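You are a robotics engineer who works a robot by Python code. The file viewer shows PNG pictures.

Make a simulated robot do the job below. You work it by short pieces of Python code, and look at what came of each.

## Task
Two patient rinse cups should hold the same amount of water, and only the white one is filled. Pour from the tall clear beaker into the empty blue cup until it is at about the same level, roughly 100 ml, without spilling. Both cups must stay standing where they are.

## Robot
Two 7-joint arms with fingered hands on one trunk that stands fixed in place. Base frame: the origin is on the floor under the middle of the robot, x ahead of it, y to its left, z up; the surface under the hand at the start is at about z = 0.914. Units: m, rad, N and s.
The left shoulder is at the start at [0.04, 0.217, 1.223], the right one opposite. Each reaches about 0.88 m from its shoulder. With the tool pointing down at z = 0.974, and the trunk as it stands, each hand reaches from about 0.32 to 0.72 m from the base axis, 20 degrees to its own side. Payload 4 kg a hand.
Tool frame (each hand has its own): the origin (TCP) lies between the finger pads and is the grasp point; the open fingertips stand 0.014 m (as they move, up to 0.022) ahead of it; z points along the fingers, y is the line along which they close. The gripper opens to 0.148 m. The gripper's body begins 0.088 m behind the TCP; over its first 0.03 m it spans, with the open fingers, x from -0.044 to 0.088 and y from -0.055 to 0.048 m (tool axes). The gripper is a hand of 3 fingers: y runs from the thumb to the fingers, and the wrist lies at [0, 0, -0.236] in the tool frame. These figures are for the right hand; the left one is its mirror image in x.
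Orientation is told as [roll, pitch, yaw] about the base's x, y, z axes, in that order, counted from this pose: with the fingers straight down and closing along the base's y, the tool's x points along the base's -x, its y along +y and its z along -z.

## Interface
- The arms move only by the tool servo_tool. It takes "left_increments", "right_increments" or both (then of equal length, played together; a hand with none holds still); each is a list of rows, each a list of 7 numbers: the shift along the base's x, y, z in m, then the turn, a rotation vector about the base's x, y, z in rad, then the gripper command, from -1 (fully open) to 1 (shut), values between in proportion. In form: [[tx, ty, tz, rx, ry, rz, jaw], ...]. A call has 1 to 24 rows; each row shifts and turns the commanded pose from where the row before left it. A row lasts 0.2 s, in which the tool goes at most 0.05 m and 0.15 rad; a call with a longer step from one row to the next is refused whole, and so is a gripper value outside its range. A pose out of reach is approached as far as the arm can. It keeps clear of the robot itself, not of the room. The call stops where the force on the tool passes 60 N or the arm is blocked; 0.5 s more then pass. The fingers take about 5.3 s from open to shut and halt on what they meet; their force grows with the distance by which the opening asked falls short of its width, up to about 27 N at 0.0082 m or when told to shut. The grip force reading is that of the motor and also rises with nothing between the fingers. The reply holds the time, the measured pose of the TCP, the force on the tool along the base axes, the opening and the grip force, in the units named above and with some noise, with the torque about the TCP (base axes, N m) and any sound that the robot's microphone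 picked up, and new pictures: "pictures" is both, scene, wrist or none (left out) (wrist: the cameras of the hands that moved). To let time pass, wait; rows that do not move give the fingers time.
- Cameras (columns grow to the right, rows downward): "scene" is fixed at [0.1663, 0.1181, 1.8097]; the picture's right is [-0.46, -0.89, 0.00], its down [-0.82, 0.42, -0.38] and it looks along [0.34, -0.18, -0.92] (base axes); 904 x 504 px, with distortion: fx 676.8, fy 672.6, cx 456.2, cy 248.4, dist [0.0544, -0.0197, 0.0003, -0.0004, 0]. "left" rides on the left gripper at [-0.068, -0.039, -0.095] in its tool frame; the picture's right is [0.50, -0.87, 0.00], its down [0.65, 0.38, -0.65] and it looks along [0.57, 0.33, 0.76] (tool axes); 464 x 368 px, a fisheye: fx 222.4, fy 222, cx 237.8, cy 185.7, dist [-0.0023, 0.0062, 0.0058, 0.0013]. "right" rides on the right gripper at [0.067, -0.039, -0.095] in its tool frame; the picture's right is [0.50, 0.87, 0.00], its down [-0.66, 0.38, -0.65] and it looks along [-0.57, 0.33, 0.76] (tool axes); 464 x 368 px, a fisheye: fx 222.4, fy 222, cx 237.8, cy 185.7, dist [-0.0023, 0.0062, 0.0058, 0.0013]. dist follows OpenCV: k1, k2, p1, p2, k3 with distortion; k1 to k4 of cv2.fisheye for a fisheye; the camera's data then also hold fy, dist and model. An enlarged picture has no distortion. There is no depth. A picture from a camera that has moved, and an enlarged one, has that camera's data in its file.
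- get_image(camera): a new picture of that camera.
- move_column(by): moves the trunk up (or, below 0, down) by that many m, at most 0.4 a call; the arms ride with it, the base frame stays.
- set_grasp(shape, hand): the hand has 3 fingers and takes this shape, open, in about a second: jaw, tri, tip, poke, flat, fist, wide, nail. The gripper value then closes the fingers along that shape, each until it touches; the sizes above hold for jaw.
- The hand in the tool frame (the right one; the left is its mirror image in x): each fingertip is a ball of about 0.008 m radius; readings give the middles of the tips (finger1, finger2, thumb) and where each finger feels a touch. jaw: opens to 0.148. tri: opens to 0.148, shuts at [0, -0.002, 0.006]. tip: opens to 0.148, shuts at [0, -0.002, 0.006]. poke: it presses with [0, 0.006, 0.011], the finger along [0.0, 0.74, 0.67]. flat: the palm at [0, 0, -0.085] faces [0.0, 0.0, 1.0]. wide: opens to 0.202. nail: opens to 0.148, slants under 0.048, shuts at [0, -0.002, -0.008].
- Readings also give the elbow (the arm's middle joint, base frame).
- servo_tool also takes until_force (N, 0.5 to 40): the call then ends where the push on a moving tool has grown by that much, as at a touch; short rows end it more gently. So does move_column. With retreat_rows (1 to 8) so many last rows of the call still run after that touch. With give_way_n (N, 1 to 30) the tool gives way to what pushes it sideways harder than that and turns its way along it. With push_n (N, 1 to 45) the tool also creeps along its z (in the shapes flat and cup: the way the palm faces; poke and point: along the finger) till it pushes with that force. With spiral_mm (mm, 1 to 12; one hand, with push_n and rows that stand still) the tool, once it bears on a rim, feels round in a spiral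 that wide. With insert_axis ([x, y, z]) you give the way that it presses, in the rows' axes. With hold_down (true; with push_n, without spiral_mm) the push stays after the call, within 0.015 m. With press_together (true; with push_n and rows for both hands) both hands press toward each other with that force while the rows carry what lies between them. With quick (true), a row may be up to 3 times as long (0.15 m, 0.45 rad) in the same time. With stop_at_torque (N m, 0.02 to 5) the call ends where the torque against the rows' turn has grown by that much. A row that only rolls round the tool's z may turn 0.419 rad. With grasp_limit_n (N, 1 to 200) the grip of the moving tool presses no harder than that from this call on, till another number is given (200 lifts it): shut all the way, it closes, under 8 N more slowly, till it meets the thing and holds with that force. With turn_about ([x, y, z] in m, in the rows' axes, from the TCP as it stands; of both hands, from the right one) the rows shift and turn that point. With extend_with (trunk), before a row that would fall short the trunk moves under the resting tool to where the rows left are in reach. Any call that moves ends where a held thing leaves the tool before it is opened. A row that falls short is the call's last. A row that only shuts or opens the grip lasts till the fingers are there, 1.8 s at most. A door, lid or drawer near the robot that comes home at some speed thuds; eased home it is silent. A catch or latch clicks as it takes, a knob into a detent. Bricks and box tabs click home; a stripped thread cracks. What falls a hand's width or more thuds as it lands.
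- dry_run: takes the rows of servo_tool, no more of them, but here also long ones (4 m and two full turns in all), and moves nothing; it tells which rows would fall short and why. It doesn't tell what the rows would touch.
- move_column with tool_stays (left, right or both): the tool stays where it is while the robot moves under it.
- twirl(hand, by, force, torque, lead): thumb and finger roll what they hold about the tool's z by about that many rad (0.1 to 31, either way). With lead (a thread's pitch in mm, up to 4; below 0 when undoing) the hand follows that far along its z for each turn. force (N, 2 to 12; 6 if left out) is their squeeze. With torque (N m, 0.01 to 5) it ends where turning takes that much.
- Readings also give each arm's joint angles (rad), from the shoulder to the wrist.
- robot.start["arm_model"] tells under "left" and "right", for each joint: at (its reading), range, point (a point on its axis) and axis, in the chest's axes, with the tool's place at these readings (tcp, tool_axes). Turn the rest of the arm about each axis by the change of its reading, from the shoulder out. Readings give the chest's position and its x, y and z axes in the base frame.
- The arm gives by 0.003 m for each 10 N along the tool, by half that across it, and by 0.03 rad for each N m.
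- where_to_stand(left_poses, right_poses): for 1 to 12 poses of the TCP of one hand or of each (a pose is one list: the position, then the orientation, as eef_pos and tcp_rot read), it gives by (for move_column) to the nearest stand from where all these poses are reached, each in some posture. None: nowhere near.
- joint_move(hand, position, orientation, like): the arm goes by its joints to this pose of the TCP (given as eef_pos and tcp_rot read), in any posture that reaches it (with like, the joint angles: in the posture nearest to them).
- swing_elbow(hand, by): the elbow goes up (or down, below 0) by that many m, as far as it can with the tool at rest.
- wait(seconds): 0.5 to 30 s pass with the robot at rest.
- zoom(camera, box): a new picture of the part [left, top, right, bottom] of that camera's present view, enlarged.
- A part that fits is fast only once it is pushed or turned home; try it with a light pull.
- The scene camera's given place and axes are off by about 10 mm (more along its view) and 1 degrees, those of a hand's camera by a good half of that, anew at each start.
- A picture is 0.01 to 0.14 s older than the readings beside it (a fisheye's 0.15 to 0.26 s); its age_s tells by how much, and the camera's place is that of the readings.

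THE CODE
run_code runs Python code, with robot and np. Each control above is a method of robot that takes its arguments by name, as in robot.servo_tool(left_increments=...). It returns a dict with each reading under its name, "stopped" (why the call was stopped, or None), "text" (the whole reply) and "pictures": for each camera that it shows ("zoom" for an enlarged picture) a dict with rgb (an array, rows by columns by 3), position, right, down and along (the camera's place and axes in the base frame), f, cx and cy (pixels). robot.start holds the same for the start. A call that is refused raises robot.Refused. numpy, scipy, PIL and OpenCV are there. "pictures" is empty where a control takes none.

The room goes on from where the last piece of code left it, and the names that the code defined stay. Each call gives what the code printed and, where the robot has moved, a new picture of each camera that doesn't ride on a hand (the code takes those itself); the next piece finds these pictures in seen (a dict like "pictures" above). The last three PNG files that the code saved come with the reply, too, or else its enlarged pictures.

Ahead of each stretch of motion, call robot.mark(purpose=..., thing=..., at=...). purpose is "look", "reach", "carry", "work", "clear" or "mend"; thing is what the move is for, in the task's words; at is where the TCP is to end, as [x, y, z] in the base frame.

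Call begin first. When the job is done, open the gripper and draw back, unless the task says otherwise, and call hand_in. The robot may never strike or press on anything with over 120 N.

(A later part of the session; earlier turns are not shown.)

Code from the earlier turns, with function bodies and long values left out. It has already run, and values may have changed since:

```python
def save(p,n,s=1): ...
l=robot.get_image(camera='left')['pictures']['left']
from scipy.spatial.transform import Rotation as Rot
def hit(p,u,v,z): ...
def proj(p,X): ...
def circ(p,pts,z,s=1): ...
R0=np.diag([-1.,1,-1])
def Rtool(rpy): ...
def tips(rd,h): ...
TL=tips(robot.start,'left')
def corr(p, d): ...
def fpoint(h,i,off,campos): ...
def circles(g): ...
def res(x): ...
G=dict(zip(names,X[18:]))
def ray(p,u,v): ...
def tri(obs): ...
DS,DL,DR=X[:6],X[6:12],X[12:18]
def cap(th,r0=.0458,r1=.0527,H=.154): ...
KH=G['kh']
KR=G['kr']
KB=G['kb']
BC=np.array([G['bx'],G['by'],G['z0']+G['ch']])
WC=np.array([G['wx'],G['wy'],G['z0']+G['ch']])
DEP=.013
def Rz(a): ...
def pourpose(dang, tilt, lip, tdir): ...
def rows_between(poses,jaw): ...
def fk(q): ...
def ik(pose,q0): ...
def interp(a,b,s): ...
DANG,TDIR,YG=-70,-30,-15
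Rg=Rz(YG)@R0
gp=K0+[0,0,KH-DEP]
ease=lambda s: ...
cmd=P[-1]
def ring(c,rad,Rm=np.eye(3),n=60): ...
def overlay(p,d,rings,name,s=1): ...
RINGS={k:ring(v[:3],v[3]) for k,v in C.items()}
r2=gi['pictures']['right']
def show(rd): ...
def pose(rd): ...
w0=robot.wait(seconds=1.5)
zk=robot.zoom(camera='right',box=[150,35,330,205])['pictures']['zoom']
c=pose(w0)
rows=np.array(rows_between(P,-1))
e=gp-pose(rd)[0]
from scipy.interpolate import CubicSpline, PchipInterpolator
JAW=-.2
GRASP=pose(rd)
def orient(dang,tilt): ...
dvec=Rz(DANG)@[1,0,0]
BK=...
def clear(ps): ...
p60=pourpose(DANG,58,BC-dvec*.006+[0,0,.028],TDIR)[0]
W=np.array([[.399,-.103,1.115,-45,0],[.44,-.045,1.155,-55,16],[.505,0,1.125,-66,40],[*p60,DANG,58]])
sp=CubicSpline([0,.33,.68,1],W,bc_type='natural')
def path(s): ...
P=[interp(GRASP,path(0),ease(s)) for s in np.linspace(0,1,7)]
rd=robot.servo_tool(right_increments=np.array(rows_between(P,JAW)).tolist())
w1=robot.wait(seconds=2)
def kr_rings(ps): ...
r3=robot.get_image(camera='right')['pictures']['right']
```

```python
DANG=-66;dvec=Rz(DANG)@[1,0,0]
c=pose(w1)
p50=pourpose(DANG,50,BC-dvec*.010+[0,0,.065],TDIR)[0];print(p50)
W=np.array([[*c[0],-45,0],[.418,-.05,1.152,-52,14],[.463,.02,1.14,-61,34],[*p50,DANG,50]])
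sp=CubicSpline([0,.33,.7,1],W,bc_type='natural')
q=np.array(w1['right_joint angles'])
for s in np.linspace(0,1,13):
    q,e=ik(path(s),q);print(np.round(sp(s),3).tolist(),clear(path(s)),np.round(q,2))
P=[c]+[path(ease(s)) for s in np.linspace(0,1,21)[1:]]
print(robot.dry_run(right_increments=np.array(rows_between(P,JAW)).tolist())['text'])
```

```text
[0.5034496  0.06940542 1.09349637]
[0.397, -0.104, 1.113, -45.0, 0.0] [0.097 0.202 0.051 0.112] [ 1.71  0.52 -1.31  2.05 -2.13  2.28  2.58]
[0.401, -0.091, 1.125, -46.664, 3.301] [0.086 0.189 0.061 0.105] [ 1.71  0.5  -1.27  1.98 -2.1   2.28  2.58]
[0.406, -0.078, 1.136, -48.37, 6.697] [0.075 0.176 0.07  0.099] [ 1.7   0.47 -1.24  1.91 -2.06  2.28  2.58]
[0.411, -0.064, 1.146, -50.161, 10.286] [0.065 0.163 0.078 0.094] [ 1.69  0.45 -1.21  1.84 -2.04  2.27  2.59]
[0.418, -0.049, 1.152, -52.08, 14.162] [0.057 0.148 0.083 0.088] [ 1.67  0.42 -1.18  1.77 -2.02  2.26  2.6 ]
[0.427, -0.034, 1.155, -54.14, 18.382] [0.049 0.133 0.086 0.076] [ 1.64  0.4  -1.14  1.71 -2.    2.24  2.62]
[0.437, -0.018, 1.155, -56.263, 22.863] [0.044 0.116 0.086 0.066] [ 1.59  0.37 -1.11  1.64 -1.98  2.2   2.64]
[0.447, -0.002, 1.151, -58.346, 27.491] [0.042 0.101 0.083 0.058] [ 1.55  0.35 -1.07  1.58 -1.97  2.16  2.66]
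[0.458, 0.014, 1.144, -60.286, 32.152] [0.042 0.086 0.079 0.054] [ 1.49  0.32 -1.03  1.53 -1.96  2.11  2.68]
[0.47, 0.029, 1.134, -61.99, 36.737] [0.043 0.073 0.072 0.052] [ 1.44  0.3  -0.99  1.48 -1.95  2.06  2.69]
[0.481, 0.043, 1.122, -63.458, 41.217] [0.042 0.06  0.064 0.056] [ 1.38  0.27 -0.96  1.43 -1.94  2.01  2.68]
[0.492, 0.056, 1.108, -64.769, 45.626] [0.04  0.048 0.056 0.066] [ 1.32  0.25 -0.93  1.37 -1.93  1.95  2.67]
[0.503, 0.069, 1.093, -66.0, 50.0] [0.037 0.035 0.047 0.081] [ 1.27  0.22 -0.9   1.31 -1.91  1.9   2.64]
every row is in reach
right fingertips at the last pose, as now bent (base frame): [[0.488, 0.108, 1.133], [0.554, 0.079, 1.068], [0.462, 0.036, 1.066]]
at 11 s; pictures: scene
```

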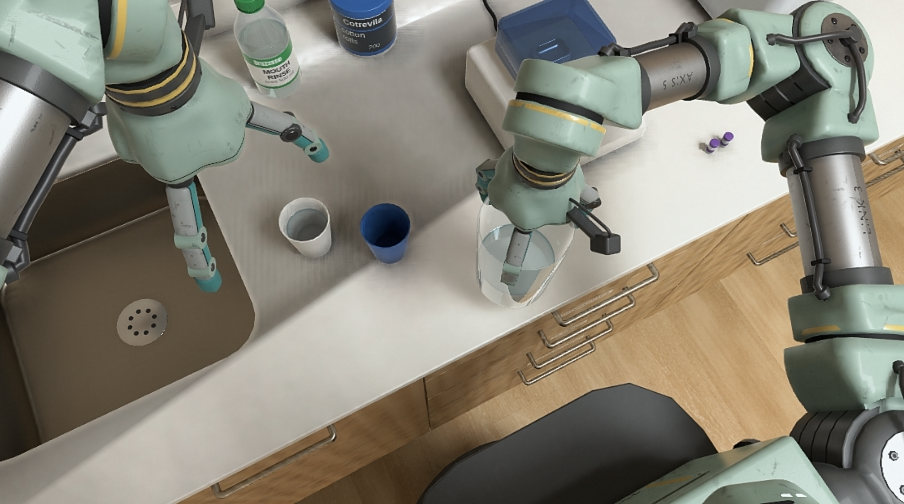

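```python
robot.mark(purpose='carry',thing='tall clear beaker',at=p50.tolist())
rd=robot.servo_tool(right_increments=np.array(rows_between(P,JAW)).tolist());show(rd)
w2=robot.wait(seconds=2);show(w2)
r4=robot.get_image(camera='right')['pictures']['right']
overlay(r4,DR,kr_rings(pose(w2))+[RINGS[k] for k in('br','wr')],'a.png',3)
zs=robot.zoom(camera='scene',box=[260,150,480,330])['pictures']['zoom'];overlay(zs,DS,kr_rings(pose(w2))+[RINGS[k] for k in('br','wr')],'b.png',1.5)
zl2=robot.zoom(camera='left',box=[190,0,340,130])['pictures']['zoom'];overlay(zl2,DL,kr_rings(pose(w2))+[RINGS[k] for k in('br','wr')],'c.png',2)
```

```text
{'stopped': None, 't': 15.5, 'eef_pos': [0.5044, 0.0706, 1.0948], 'tcp_rot': [0.528, 0.724, -0.427], 'contact_force': [0.5, -0.7, -3.8], 'torque': [-0.28, -0.12, 0.0], 'grip_width': 0.0999, 'grip_force': 22.4, 'shape': 'jaw', 'fingertips': [[0.0491, 0.028, 0.0074], [-0.0495, 0.0264, 0.0054], [-0.0002, -0.0604, 0.0053]], 'touch': [[0.0448, 0.0252, 0.0056], [-0.0449, 0.0254, 0.0061], [-0.0003, -0.0566, 0.0038]], 'joint angles': [1.267, 0.216, -0.885, 1.328, -1.93, 1.913, 2.662], 'elbow': [0.3906, -0.2732, 1.1325], "right joints allow a turn about the tool's z of": [0.349, -5.585]}
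{'stopped': None, 't': 17.5, 'eef_pos': [0.5047, 0.0708, 1.0946], 'tcp_rot': [0.531, 0.723, -0.426], 'contact_force': [-0.2, 0.3, -4.4], 'mean force': [-0.09, 0.01, -3.95], 'torque': [-0.29, -0.11, 0.02], 'grip_width': 0.0999, 'grip_force': 22.1, 'shape': 'jaw', 'fingertips': [[0.0491, 0.028, 0.0074], [-0.0495, 0.0264, 0.0054], [-0.0002, -0.0604, 0.0053]], 'touch': [[0.0447, 0.0248, 0.0057], [-0.0451, 0.0248, 0.0058], [0.0008, -0.0561, 0.0041]], 'joint angles': [1.267, 0.215, -0.885, 1.326, -1.93, 1.913, 2.658], 'elbow': [0.3906, -0.2732, 1.1325]}
at 17 s; pictures: scene, a.png, b.png, c.png
```

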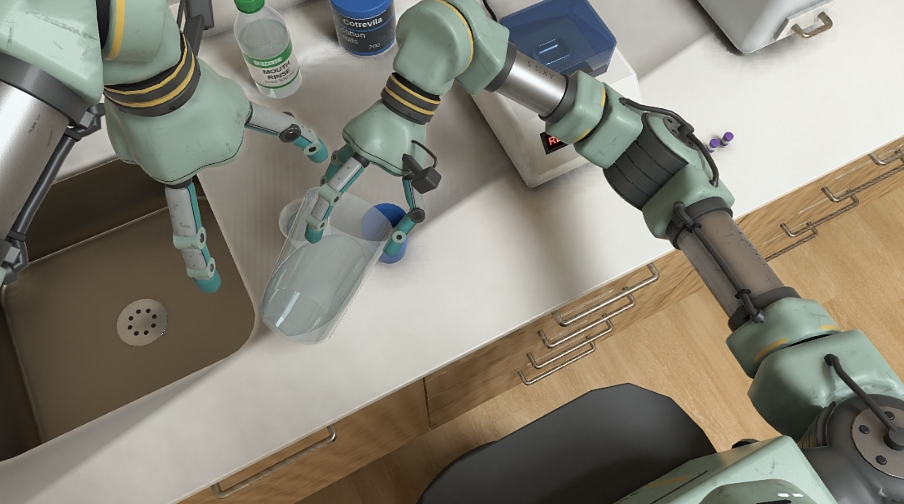

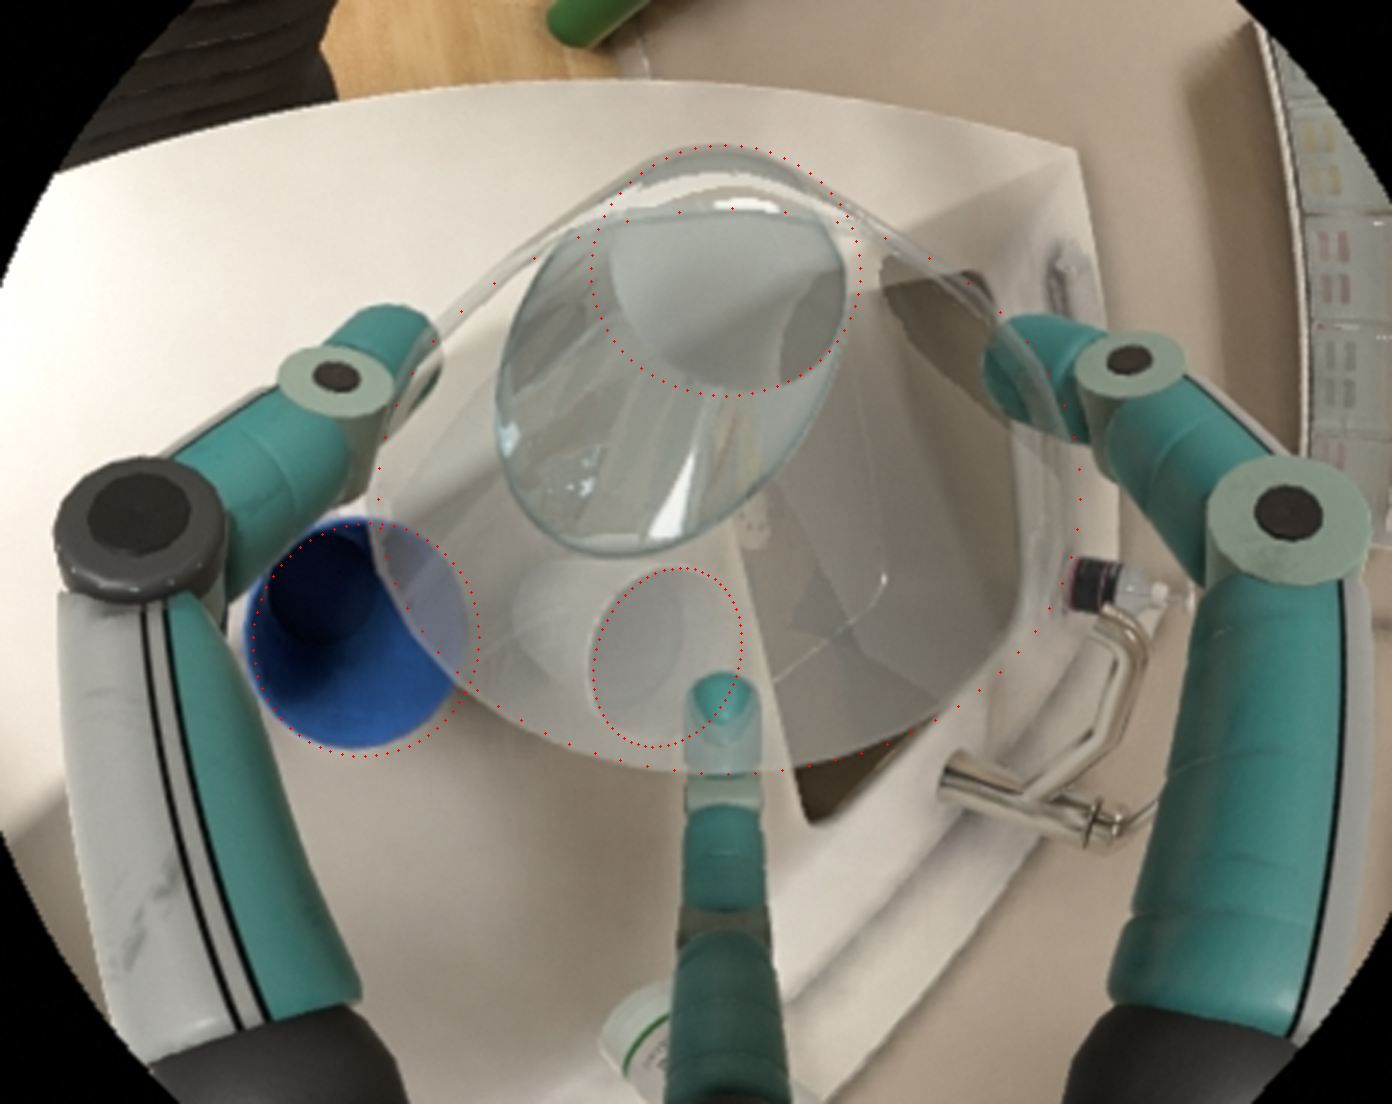

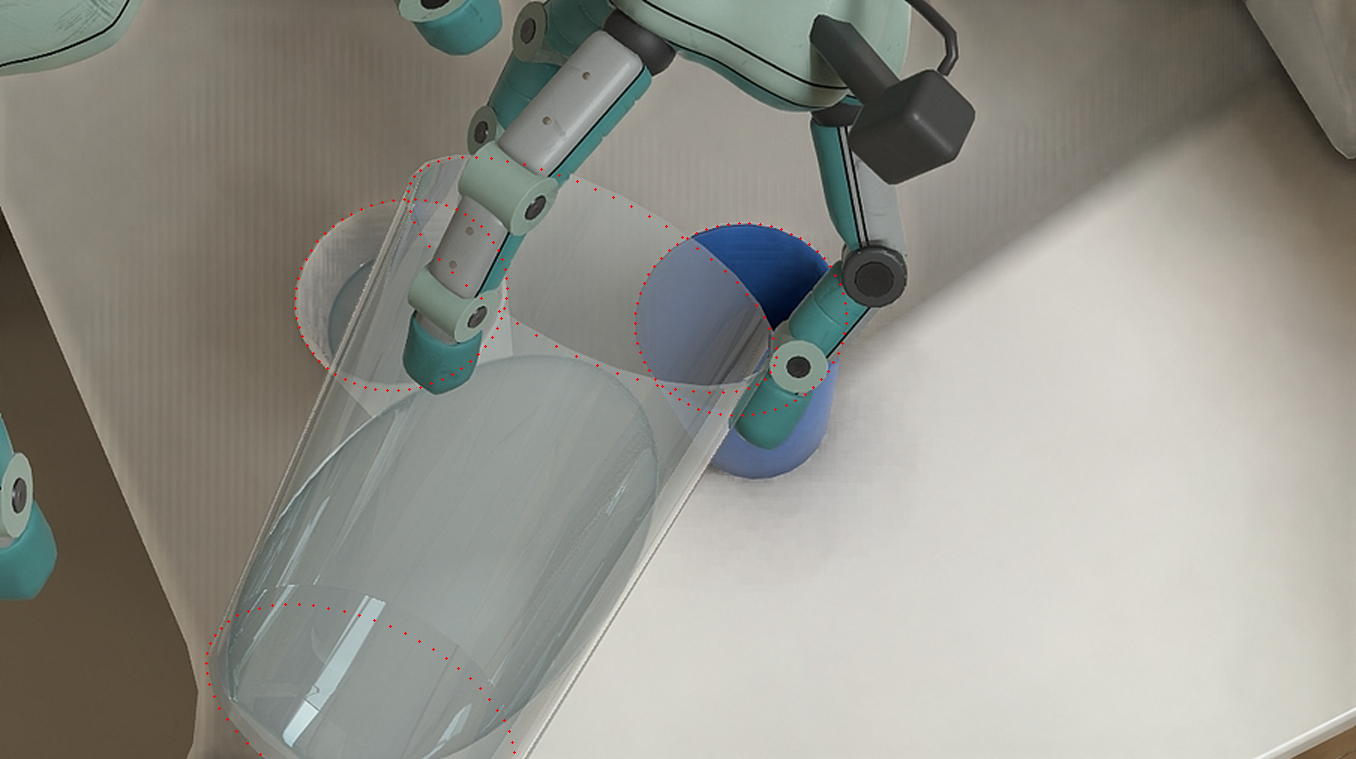

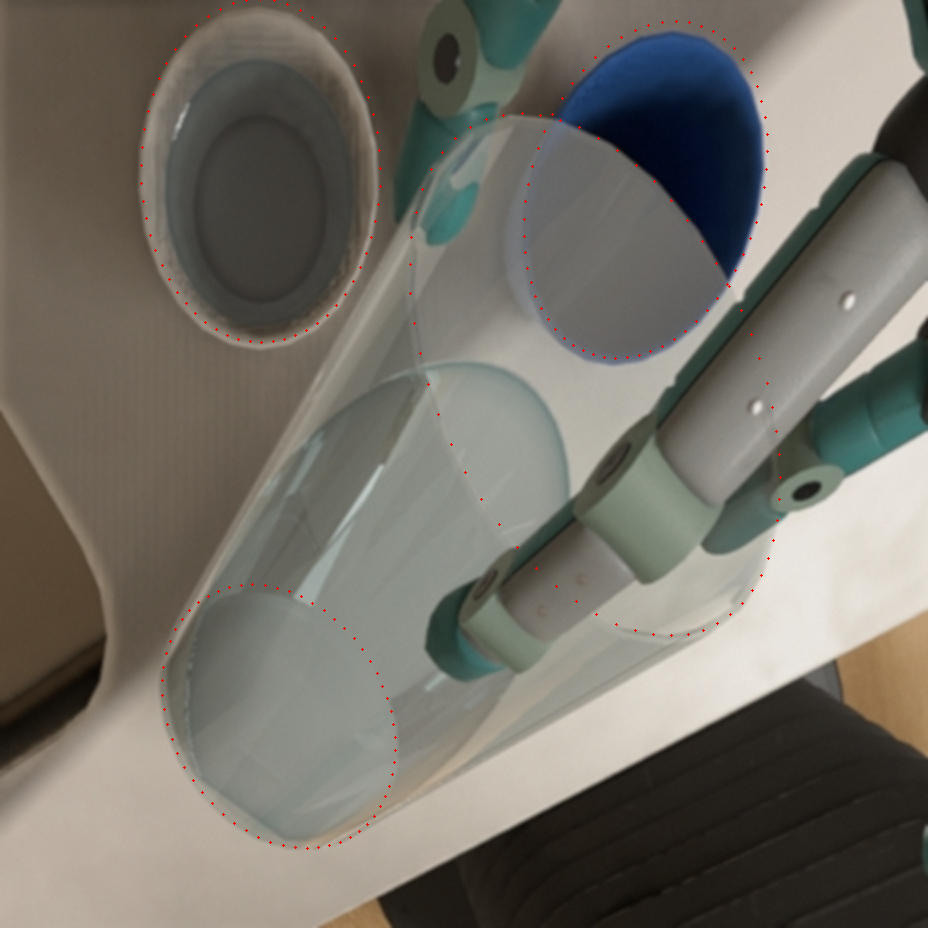

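```python
def state(rd):
    p,Rm=pose(rd);up=-Rm[:,2];t=np.degrees(np.arccos(up[2]))
    rim=p+ring([-.0007,-.0015,-DEP],KR,n=720)@Rm.T;lip=rim[rim[:,2].argmin()]
    e=lip-BC;lat=np.cross([0,0,1],dvec)
    return dict(tilt=round(t,2),dang=round(np.degrees(np.arctan2(up[1],up[0])),1),fwd=round(e@dvec,4),lat=round(e@lat,4),h=round(e[2],4),clear=clear((p,Rm)).tolist())
print(state(w2))
def waterline(ps,dz,r0=.0465,r1=.0535,H=.154):
    p,Rm=ps;a=np.linspace(0,2*np.pi,720)
    top=p+ring([-.0007,-.0015,-DEP],r1,n=720)@Rm.T;bot=p+ring([-.0007,-.0015,-DEP+H],r0,n=720)@Rm.T
    z=top[:,2].min()-dz;s=(z-top[:,2])/(bot[:,2]-top[:,2])
    return (top+(bot-top)*s[:,None])[(s<1)]
def cap(th,dz=0,r0=.0465,r1=.0535,H=.154):
    th=np.radians(th);s=(np.arange(400)+.5)/400*H;rr=r0+(r1-r0)*s/H
    a=np.clip((r1-(H-s)/np.tan(th)+dz/np.sin(th))/rr,-1,1)
    return np.sum(rr**2*(np.arccos(a)-a*np.sqrt(1-a*a)))*H/400*1e6
for p,d,s,pts in [(zs,DS,1.5,[(530,355),(600,372),(640,410),(657,480),(360,428),(300,490)]),(zl2,DL,2,[(470,362),(520,378),(555,425),(569,480),(400,378),(330,425)]),(r4,DR,3,[(620,557),(550,540),(505,470),(700,535),(770,485),(500,370)])]:
    best=min((np.mean([np.min(np.linalg.norm((proj(corr(p,d),waterline(pose(w2),dz))+.5)*s-.5-pt,axis=1)) for pt in pts]),dz) for dz in np.arange(.01,.045,.0002))
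    print(best,cap(state(w2)['tilt'],best[1]))
print([(t,round(cap(t))) for t in range(60,75)])
```

```text
{'tilt': np.float64(49.72), 'dang': np.float64(-66.0), 'fwd': np.float64(-0.0097), 'lat': np.float64(0.0006), 'h': np.float64(0.0653), 'clear': [0.038, 0.035, 0.048, 0.08]}
(np.float64(3.2608070652501904), np.float64(0.030000000000000054)) 328.08679362667533
(np.float64(1.8022375663162766), np.float64(0.030600000000000058)) 321.5053140413821
(np.float64(3.4346250206564704), np.float64(0.029800000000000056)) 330.29173210112793
[(60, 471), (61, 447), (62, 424), (63, 400), (64, 377), (65, 354), (66, 331), (67, 309), (68, 287), (69, 266), (70, 245), (71, 225), (72, 205), (73, 186), (74, 167)]
at 17 s; pictures: none, as the robot has not moved
```

```python
LT=R0.T@(Rz(TDIR)@[KR,0,0])+[-.0007,-.0015,-DEP]
def pp(tilt,fwd,h):
    Rm=orient(DANG,tilt);return BC+dvec*fwd+[0,0,h]-Rm@LT,Rm
def lipmove(rd,tgt,n,ez=ease):
    c=pose(rd);a=(c[0]+c[1]@LT,c[1]);b=(tgt[0]+tgt[1]@LT,tgt[1])
    P=[interp(a,b,ez(s)) for s in np.linspace(0,1,n+1)];return [(p-Rm@LT,Rm) for p,Rm in P]
P=lipmove(w2,pp(64,-.008,.023),14);print([clear(p)[:2].tolist() for p in P[::2]])
robot.mark(purpose='work',thing='pour from the tall clear beaker into the blue cup',at=pp(71,-.008,.019)[0].tolist())
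rd=robot.servo_tool(right_increments=np.array(rows_between(P,JAW)).tolist());print(state(rd))
w3=robot.wait(seconds=3);show(w3);print(state(w3))
def look():
    global zr_,zs_,zl_
    zr_=robot.zoom(camera='right',box=[55,165,205,325])['pictures']['zoom'];save(zr_,'a.png',2)
    zs_=robot.zoom(camera='scene',box=[265,170,425,290])['pictures']['zoom'];save(zs_,'b.png',1.5)
    zl_=robot.zoom(camera='left',box=[200,0,330,50])['pictures']['zoom'];save(zl_,'c.png',2)
look()
```

```text
[[0.038, 0.035], [0.037, 0.034], [0.034, 0.033], [0.029, 0.031], [0.024, 0.028], [0.018, 0.026], [0.014, 0.024], [0.012, 0.023]]
{'tilt': np.float64(63.85), 'dang': np.float64(-66.1), 'fwd': np.float64(-0.0078), 'lat': np.float64(0.0005), 'h': np.float64(0.0227), 'clear': [0.012, 0.022, 0.039, 0.119]}
{'stopped': None, 't': 23.9, 'eef_pos': [0.5092, 0.0598, 1.0623], 'tcp_rot': [0.795, 0.89, -0.235], 'contact_force': [-0.8, -0.6, -4.7], 'mean force': [0.07, 0.11, -4.11], 'torque': [-0.34, -0.13, -0.01], 'grip_width': 0.0999, 'grip_force': 22.1, 'shape': 'jaw', 'fingertips': [[0.0477, 0.0279, 0.0069], [-0.0495, 0.0264, 0.0054], [-0.0002, -0.0604, 0.0053]], 'touch': [[0.0449, 0.0252, 0.0062], [-0.0447, 0.0251, 0.0069], [-0.0002, -0.0562, 0.0043]], 'joint angles': [1.1, 0.239, -0.785, 1.262, -1.805, 1.848, 2.508], 'elbow': [0.3701, -0.2825, 1.0807]}
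{'tilt': np.float64(63.85), 'dang': np.float64(-66.1), 'fwd': np.float64(-0.0077), 'lat': np.float64(0.0003), 'h': np.float64(0.0227), 'clear': [0.012, 0.022, 0.039, 0.119]}
at 24 s; pictures: scene, a.png, b.png, c.png
```

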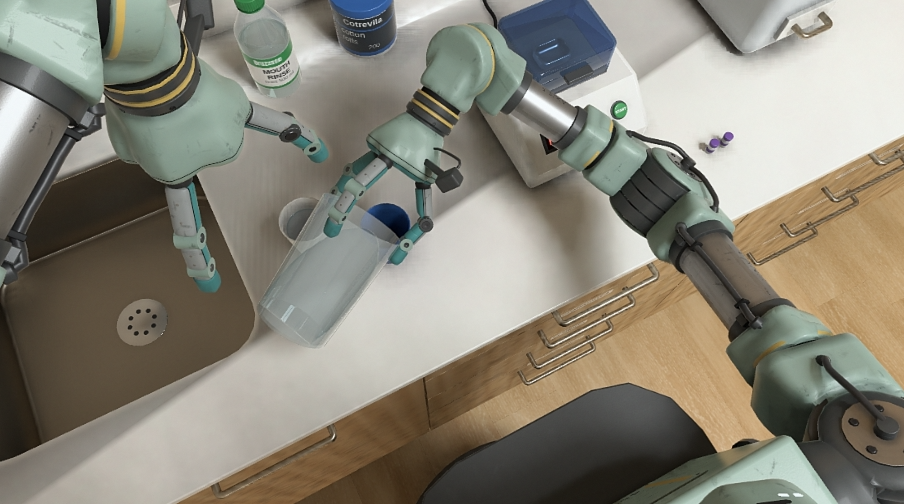

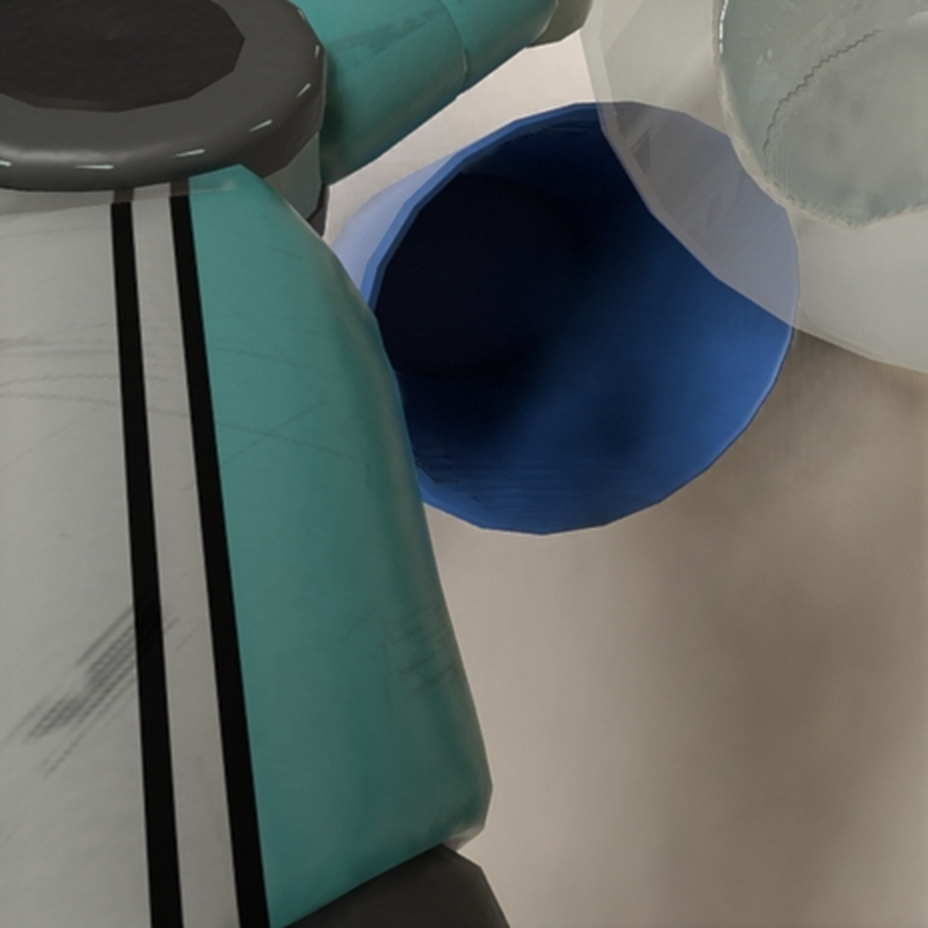

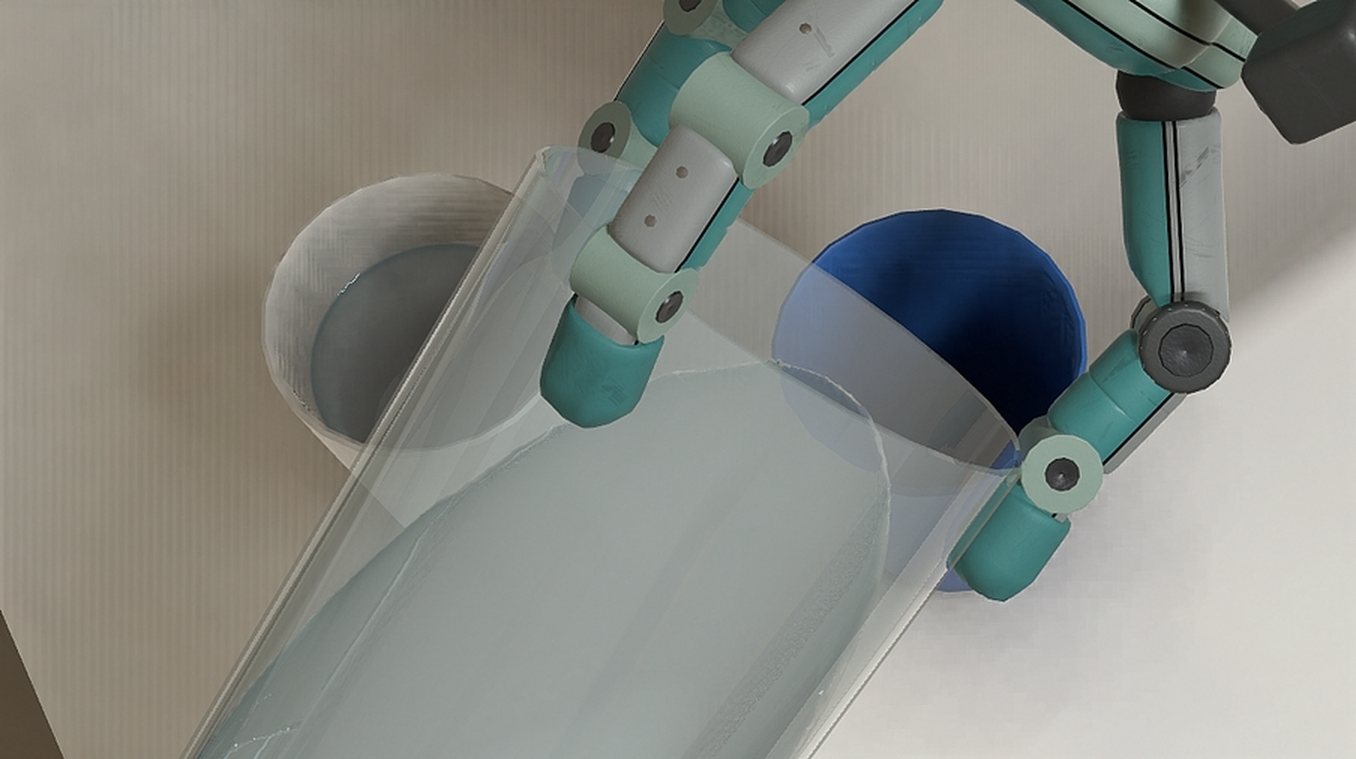

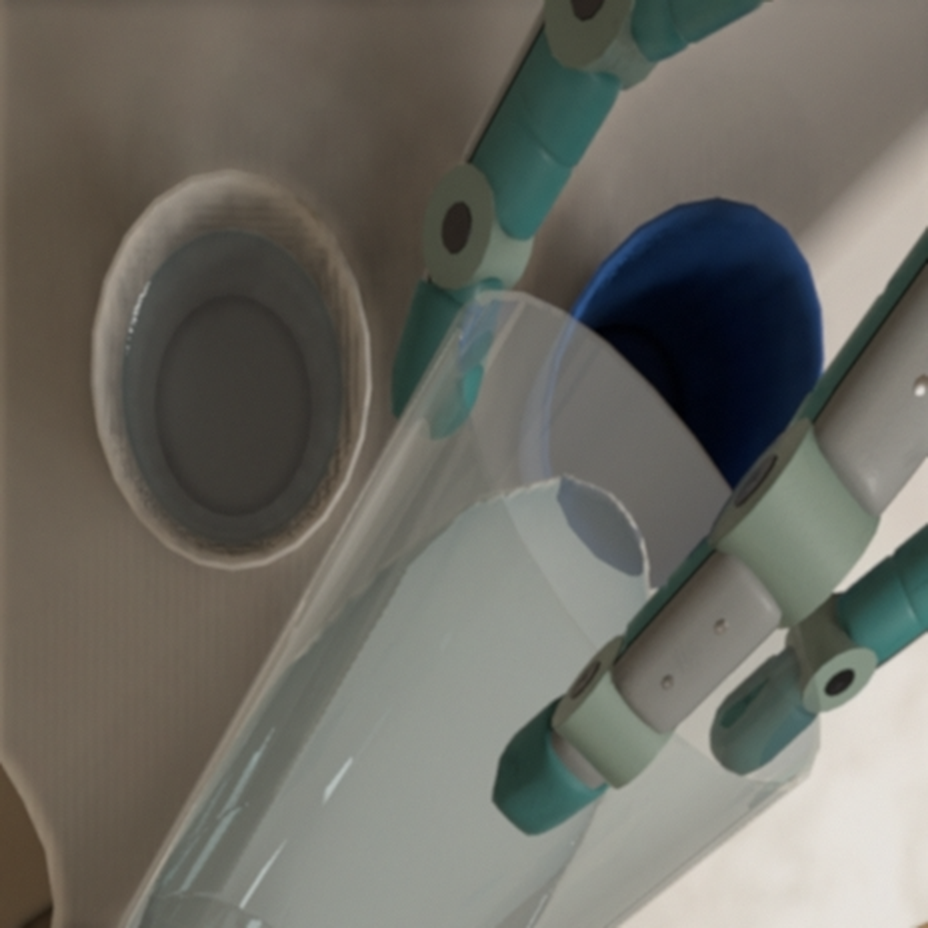

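```python
E_r,E_s,E_l=zr_,zs_,zl_
P=lipmove(w3,pp(69.5,-.007,.020),22,ez=lambda s:.6*np.sin(s*np.pi/2)+.4*ease(s))
rd=robot.servo_tool(right_increments=np.array(rows_between(P,JAW)).tolist());print(state(rd));print(rd['text'][-900:])
look();Z1=(zr_,zs_,zl_)
```

```text
{'tilt': np.float64(69.65), 'dang': np.float64(-65.8), 'fwd': np.float64(-0.008), 'lat': np.float64(-0.0003), 'h': np.float64(0.0176), 'clear': [0.01, 0.024, 0.049, 0.126]}
9, 0.0409, 0.0063], [-0.0003, -0.0822, 0.0056]]
left_joint angles: [2.4, 0.435, -1.976, 1.372, -1.59, 2.135, -1.471]
left_elbow: [0.2788, 0.347, 1.4686]
right_eef_pos: [0.5103, 0.0555, 1.0606]
right_tcp_rot: [0.932, 0.948, -0.12]
right_contact_force: [-0.7, -0.7, -3.5]
right_torque: [-0.28, -0.14, -0.02]
right_grip_width: 0.0999
right_grip_force: 22.2
right_shape: jaw
right_fingertips: [[0.049, 0.0286, 0.0065], [-0.049, 0.0277, 0.0059], [-0.0003, -0.0612, 0.0076]]
right_touch: [[0.0456, 0.0252, 0.0057], [-0.0455, 0.025, 0.0065], [0.0008, -0.0564, 0.0041]]
right_joint angles: [1.059, 0.241, -0.749, 1.218, -1.744, 1.85, 2.44]
right_elbow: [0.3628, -0.2833, 1.0644]
right joints allow a turn about the tool's z of: [0.524, -5.411]
trunk travel left (down, up): [-0.394, 0.112]
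chest position: [0.0064, 0.0003, 1.2224]
chest axes: [[1.0, 0.0, -0.0053], [0.0, 1.0, -0.0004], [0.0053, 0.0004, 1.0]]
at 32 s; pictures: scene, a.png, b.png, c.png
```

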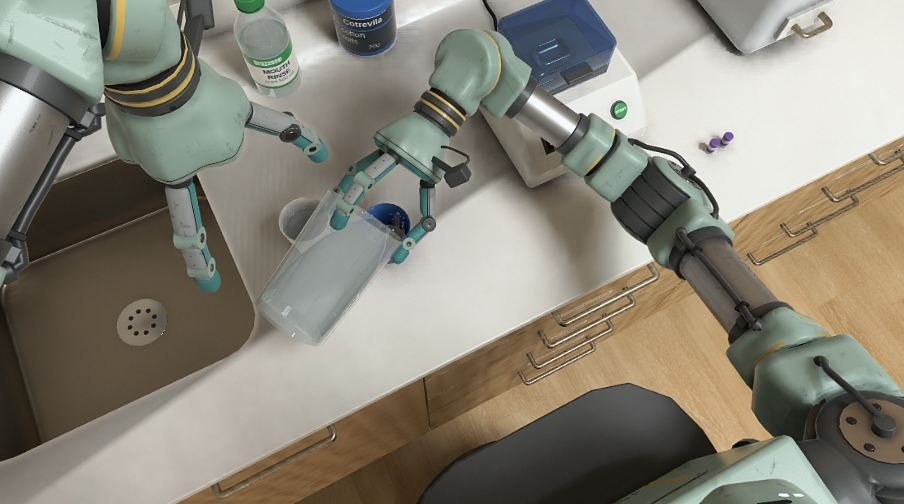

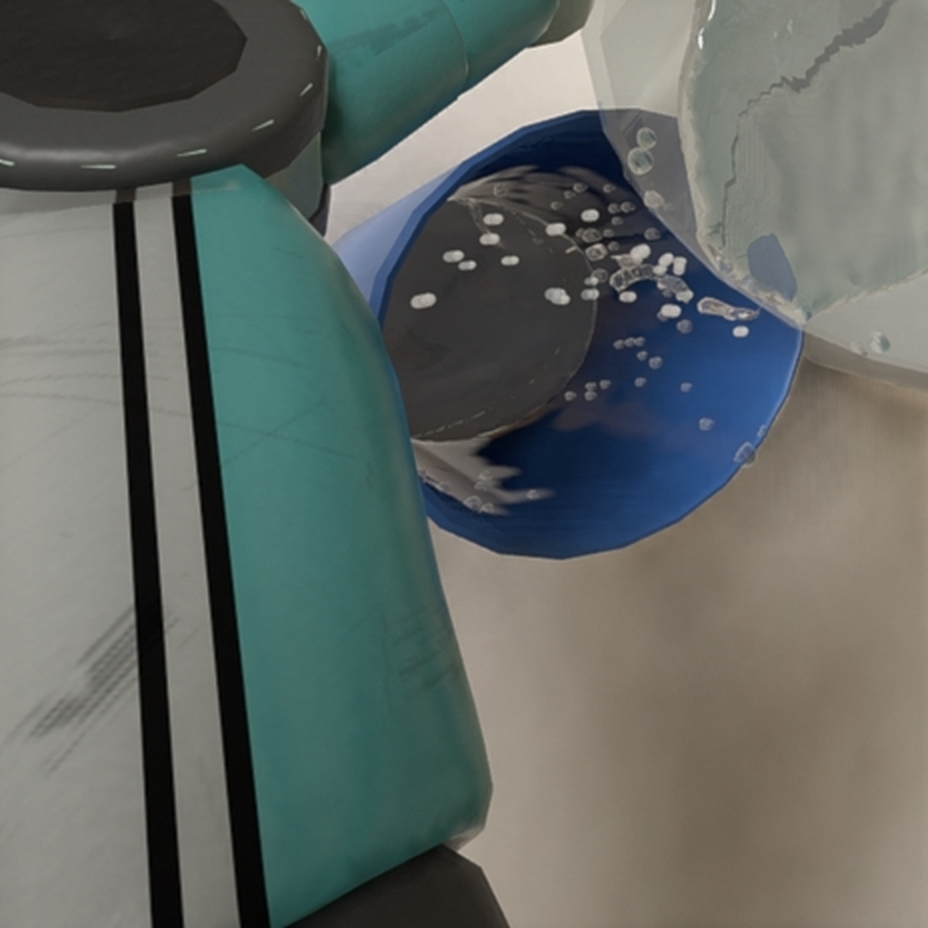

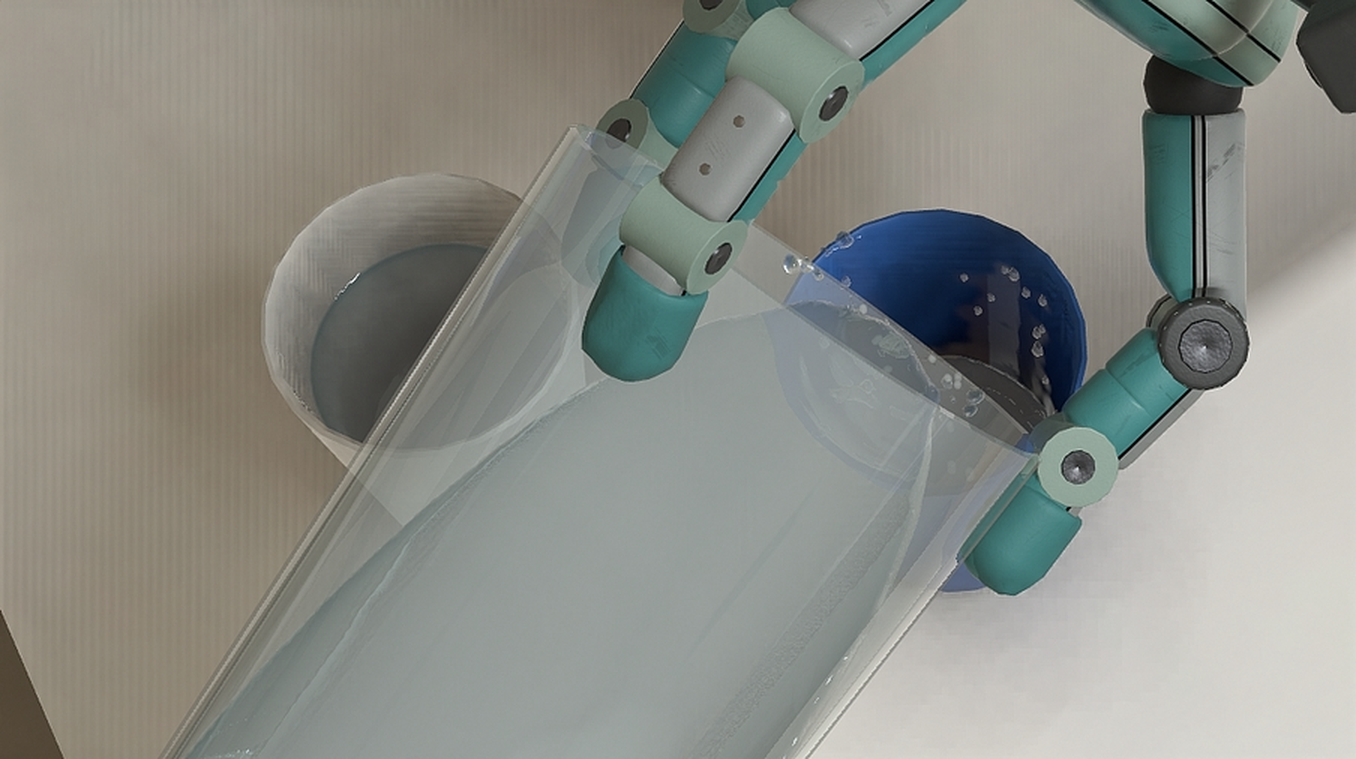

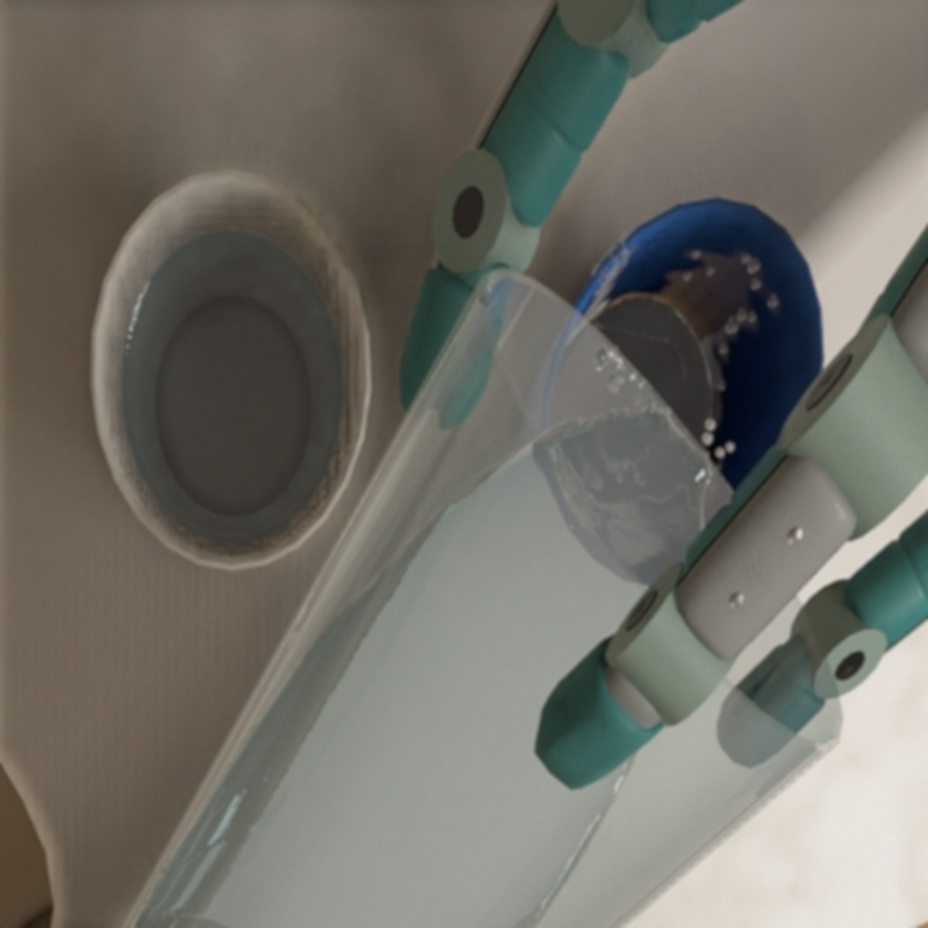

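```python
Z0=G['z0'];CHh=G['ch']
rin=lambda h:G['cb']+(G['cr']-G['cb'])*h/CHh-G['wall']
def vol(h,b=.002): return np.pi*(h-b)*(rin(b)**2+rin(b)*rin(h)+rin(h)**2)/3*1e6
def level(p,d,pts,s,c=BC):
    q=corr(p,d);o=[];hs=np.arange(.0,.079,.0002)
    for u,v in pts:
        dd=ray(q,(u+.5)/s-.5,(v+.5)/s-.5);Pw=q['position']+np.outer((Z0+hs-q['position'][2])/dd[2],dd)
        ins=np.hypot(*(Pw[:,:2]-c[:2]).T)<rin(hs);o.append(hs[ins.argmax()])
    return np.round(o,4),round(vol(np.mean(o)))
look();Z2=(zr_,zs_,zl_)
print('white',level(E_s,DS,[(445,244),(390,256),(348,286)],1.5,WC))
print('earlier',level(Z1[1],DS,[(955,357),(1000,370),(1035,400)],1.5),level(Z1[0],DR,[(596,320),(570,385),(500,430)],2))
```

```text
white (array([0.0544, 0.0548, 0.0544]), 102)
earlier (array([0.022 , 0.0206, 0.0186]), 30) (array([0.014 , 0.0136, 0.0088]), 16)
at 38 s; pictures: a.png, b.png, c.png
```

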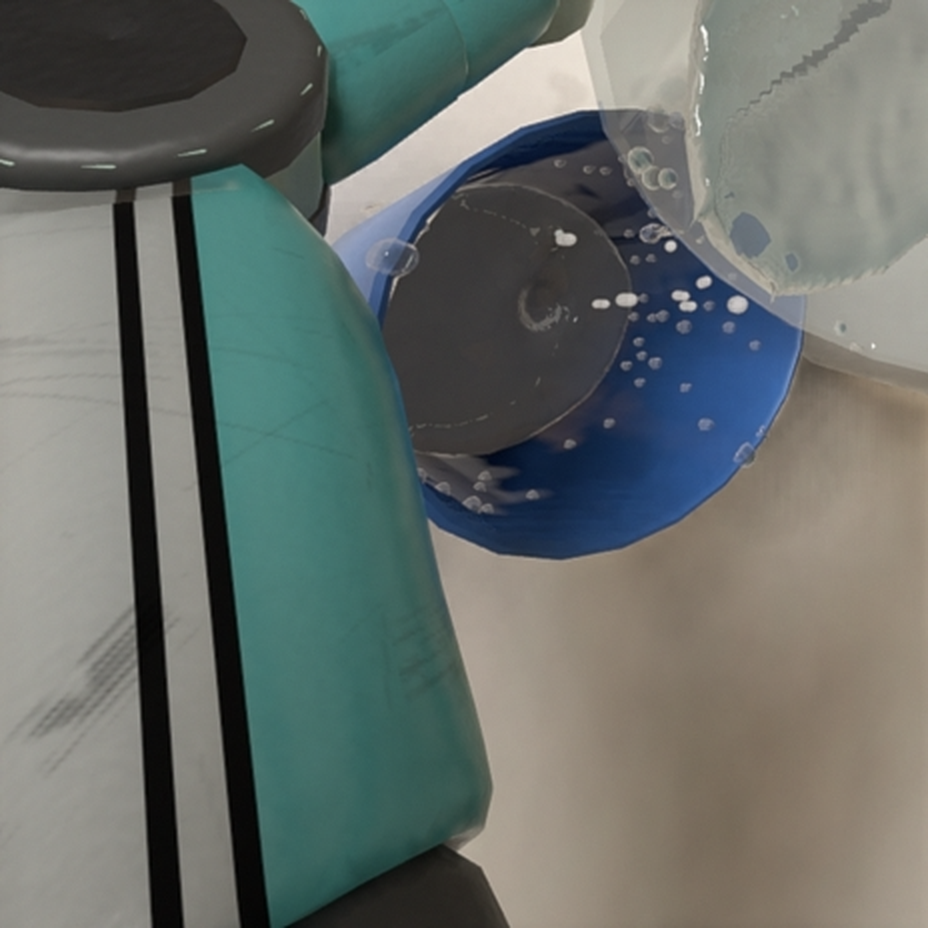

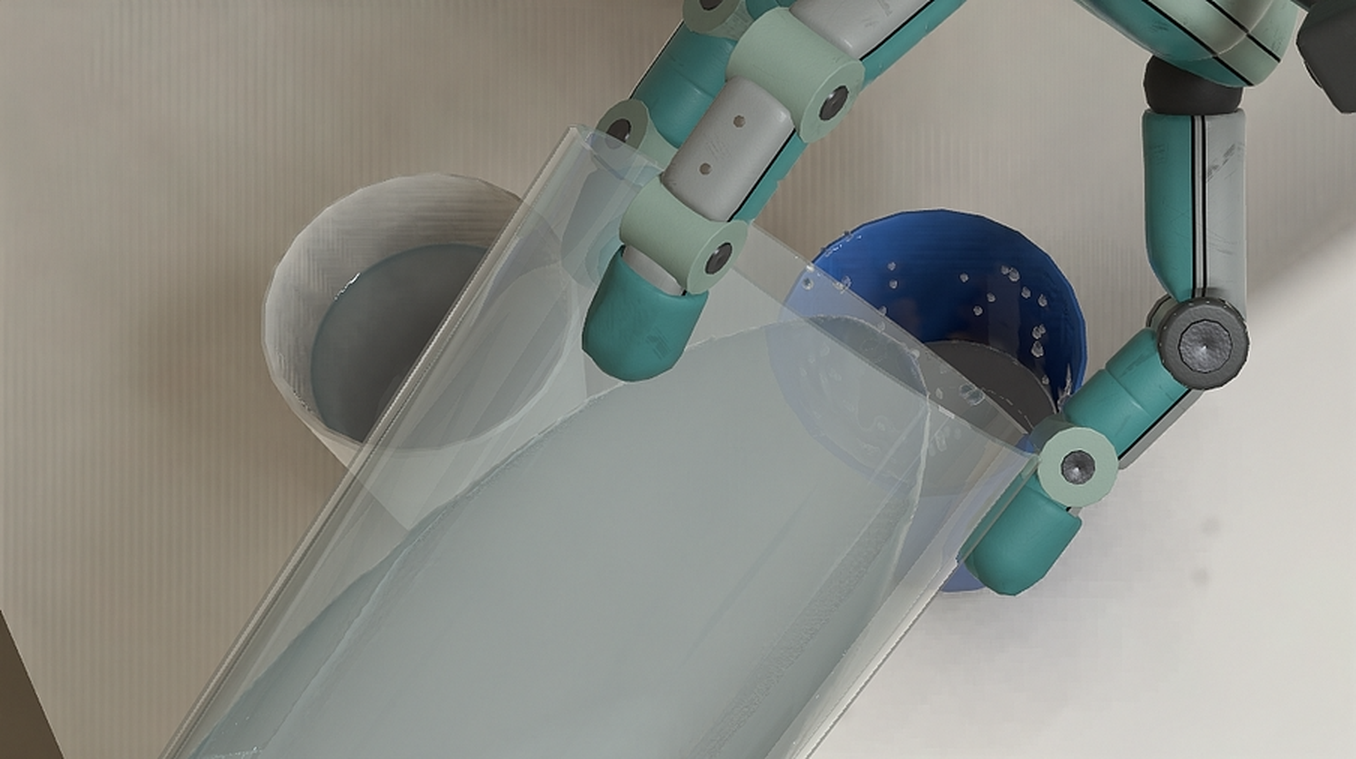

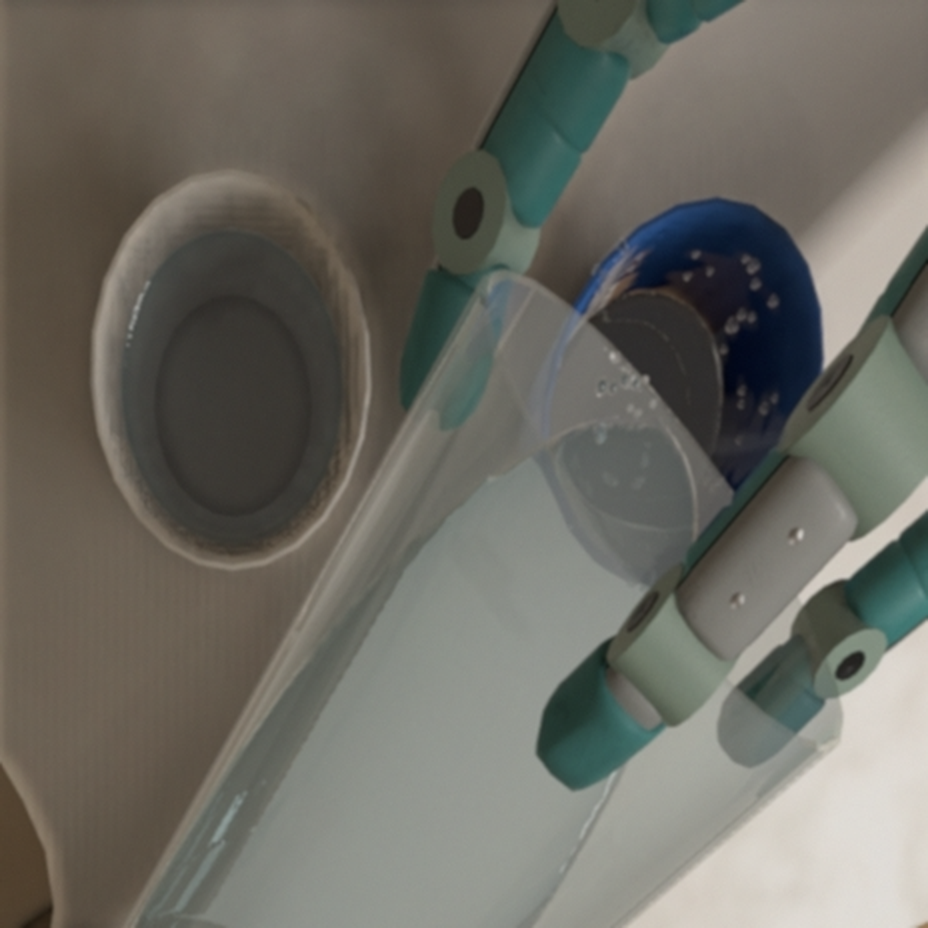

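```python
print(level(Z2[1],DS,[(950,341),(1000,351),(1040,381)],1.5))
w4=robot.wait(seconds=.5);print(state(w4))
P=lipmove(w4,pp(72.1,-.006,.018),14)
rd=robot.servo_tool(right_increments=np.array(rows_between(P,JAW)).tolist());print(state(rd))
w5=robot.wait(seconds=3);show(w5);print(state(w5))
look();Z3=(zr_,zs_,zl_)
```

```text
(array([0.0288, 0.029 , 0.0294]), 47)
{'tilt': np.float64(69.7), 'dang': np.float64(-65.8), 'fwd': np.float64(-0.0081), 'lat': np.float64(-0.0003), 'h': np.float64(0.0177), 'clear': [0.01, 0.024, 0.049, 0.126]}
{'tilt': np.float64(72.1), 'dang': np.float64(-65.8), 'fwd': np.float64(-0.0038), 'lat': np.float64(-0.0002), 'h': np.float64(0.0186), 'clear': [0.011, 0.026, 0.056, 0.128]}
{'stopped': None, 't': 49.8, 'eef_pos': [0.5131, 0.0498, 1.063], 'tcp_rot': [0.995, 0.971, -0.07], 'contact_force': [0.1, -0.4, -3.4], 'mean force': [-0.09, -0.03, -3.46], 'torque': [-0.22, -0.11, -0.01], 'grip_width': 0.1002, 'grip_force': 22.1, 'shape': 'jaw', 'fingertips': [[0.049, 0.0286, 0.0065], [-0.048, 0.0285, 0.0076], [-0.0003, -0.0612, 0.0076]], 'touch': [[0.045, 0.0253, 0.0059], [-0.0449, 0.0247, 0.0061], [-0.0004, -0.0561, 0.0046]], 'joint angles': [1.049, 0.243, -0.735, 1.194, -1.716, 1.859, 2.412], 'elbow': [0.3613, -0.2845, 1.0628]}
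{'tilt': np.float64(72.1), 'dang': np.float64(-65.8), 'fwd': np.float64(-0.0038), 'lat': np.float64(-0.0002), 'h': np.float64(0.0186), 'clear': [0.011, 0.026, 0.056, 0.128]}
at 52 s; pictures: scene, a.png, b.png, c.png
```

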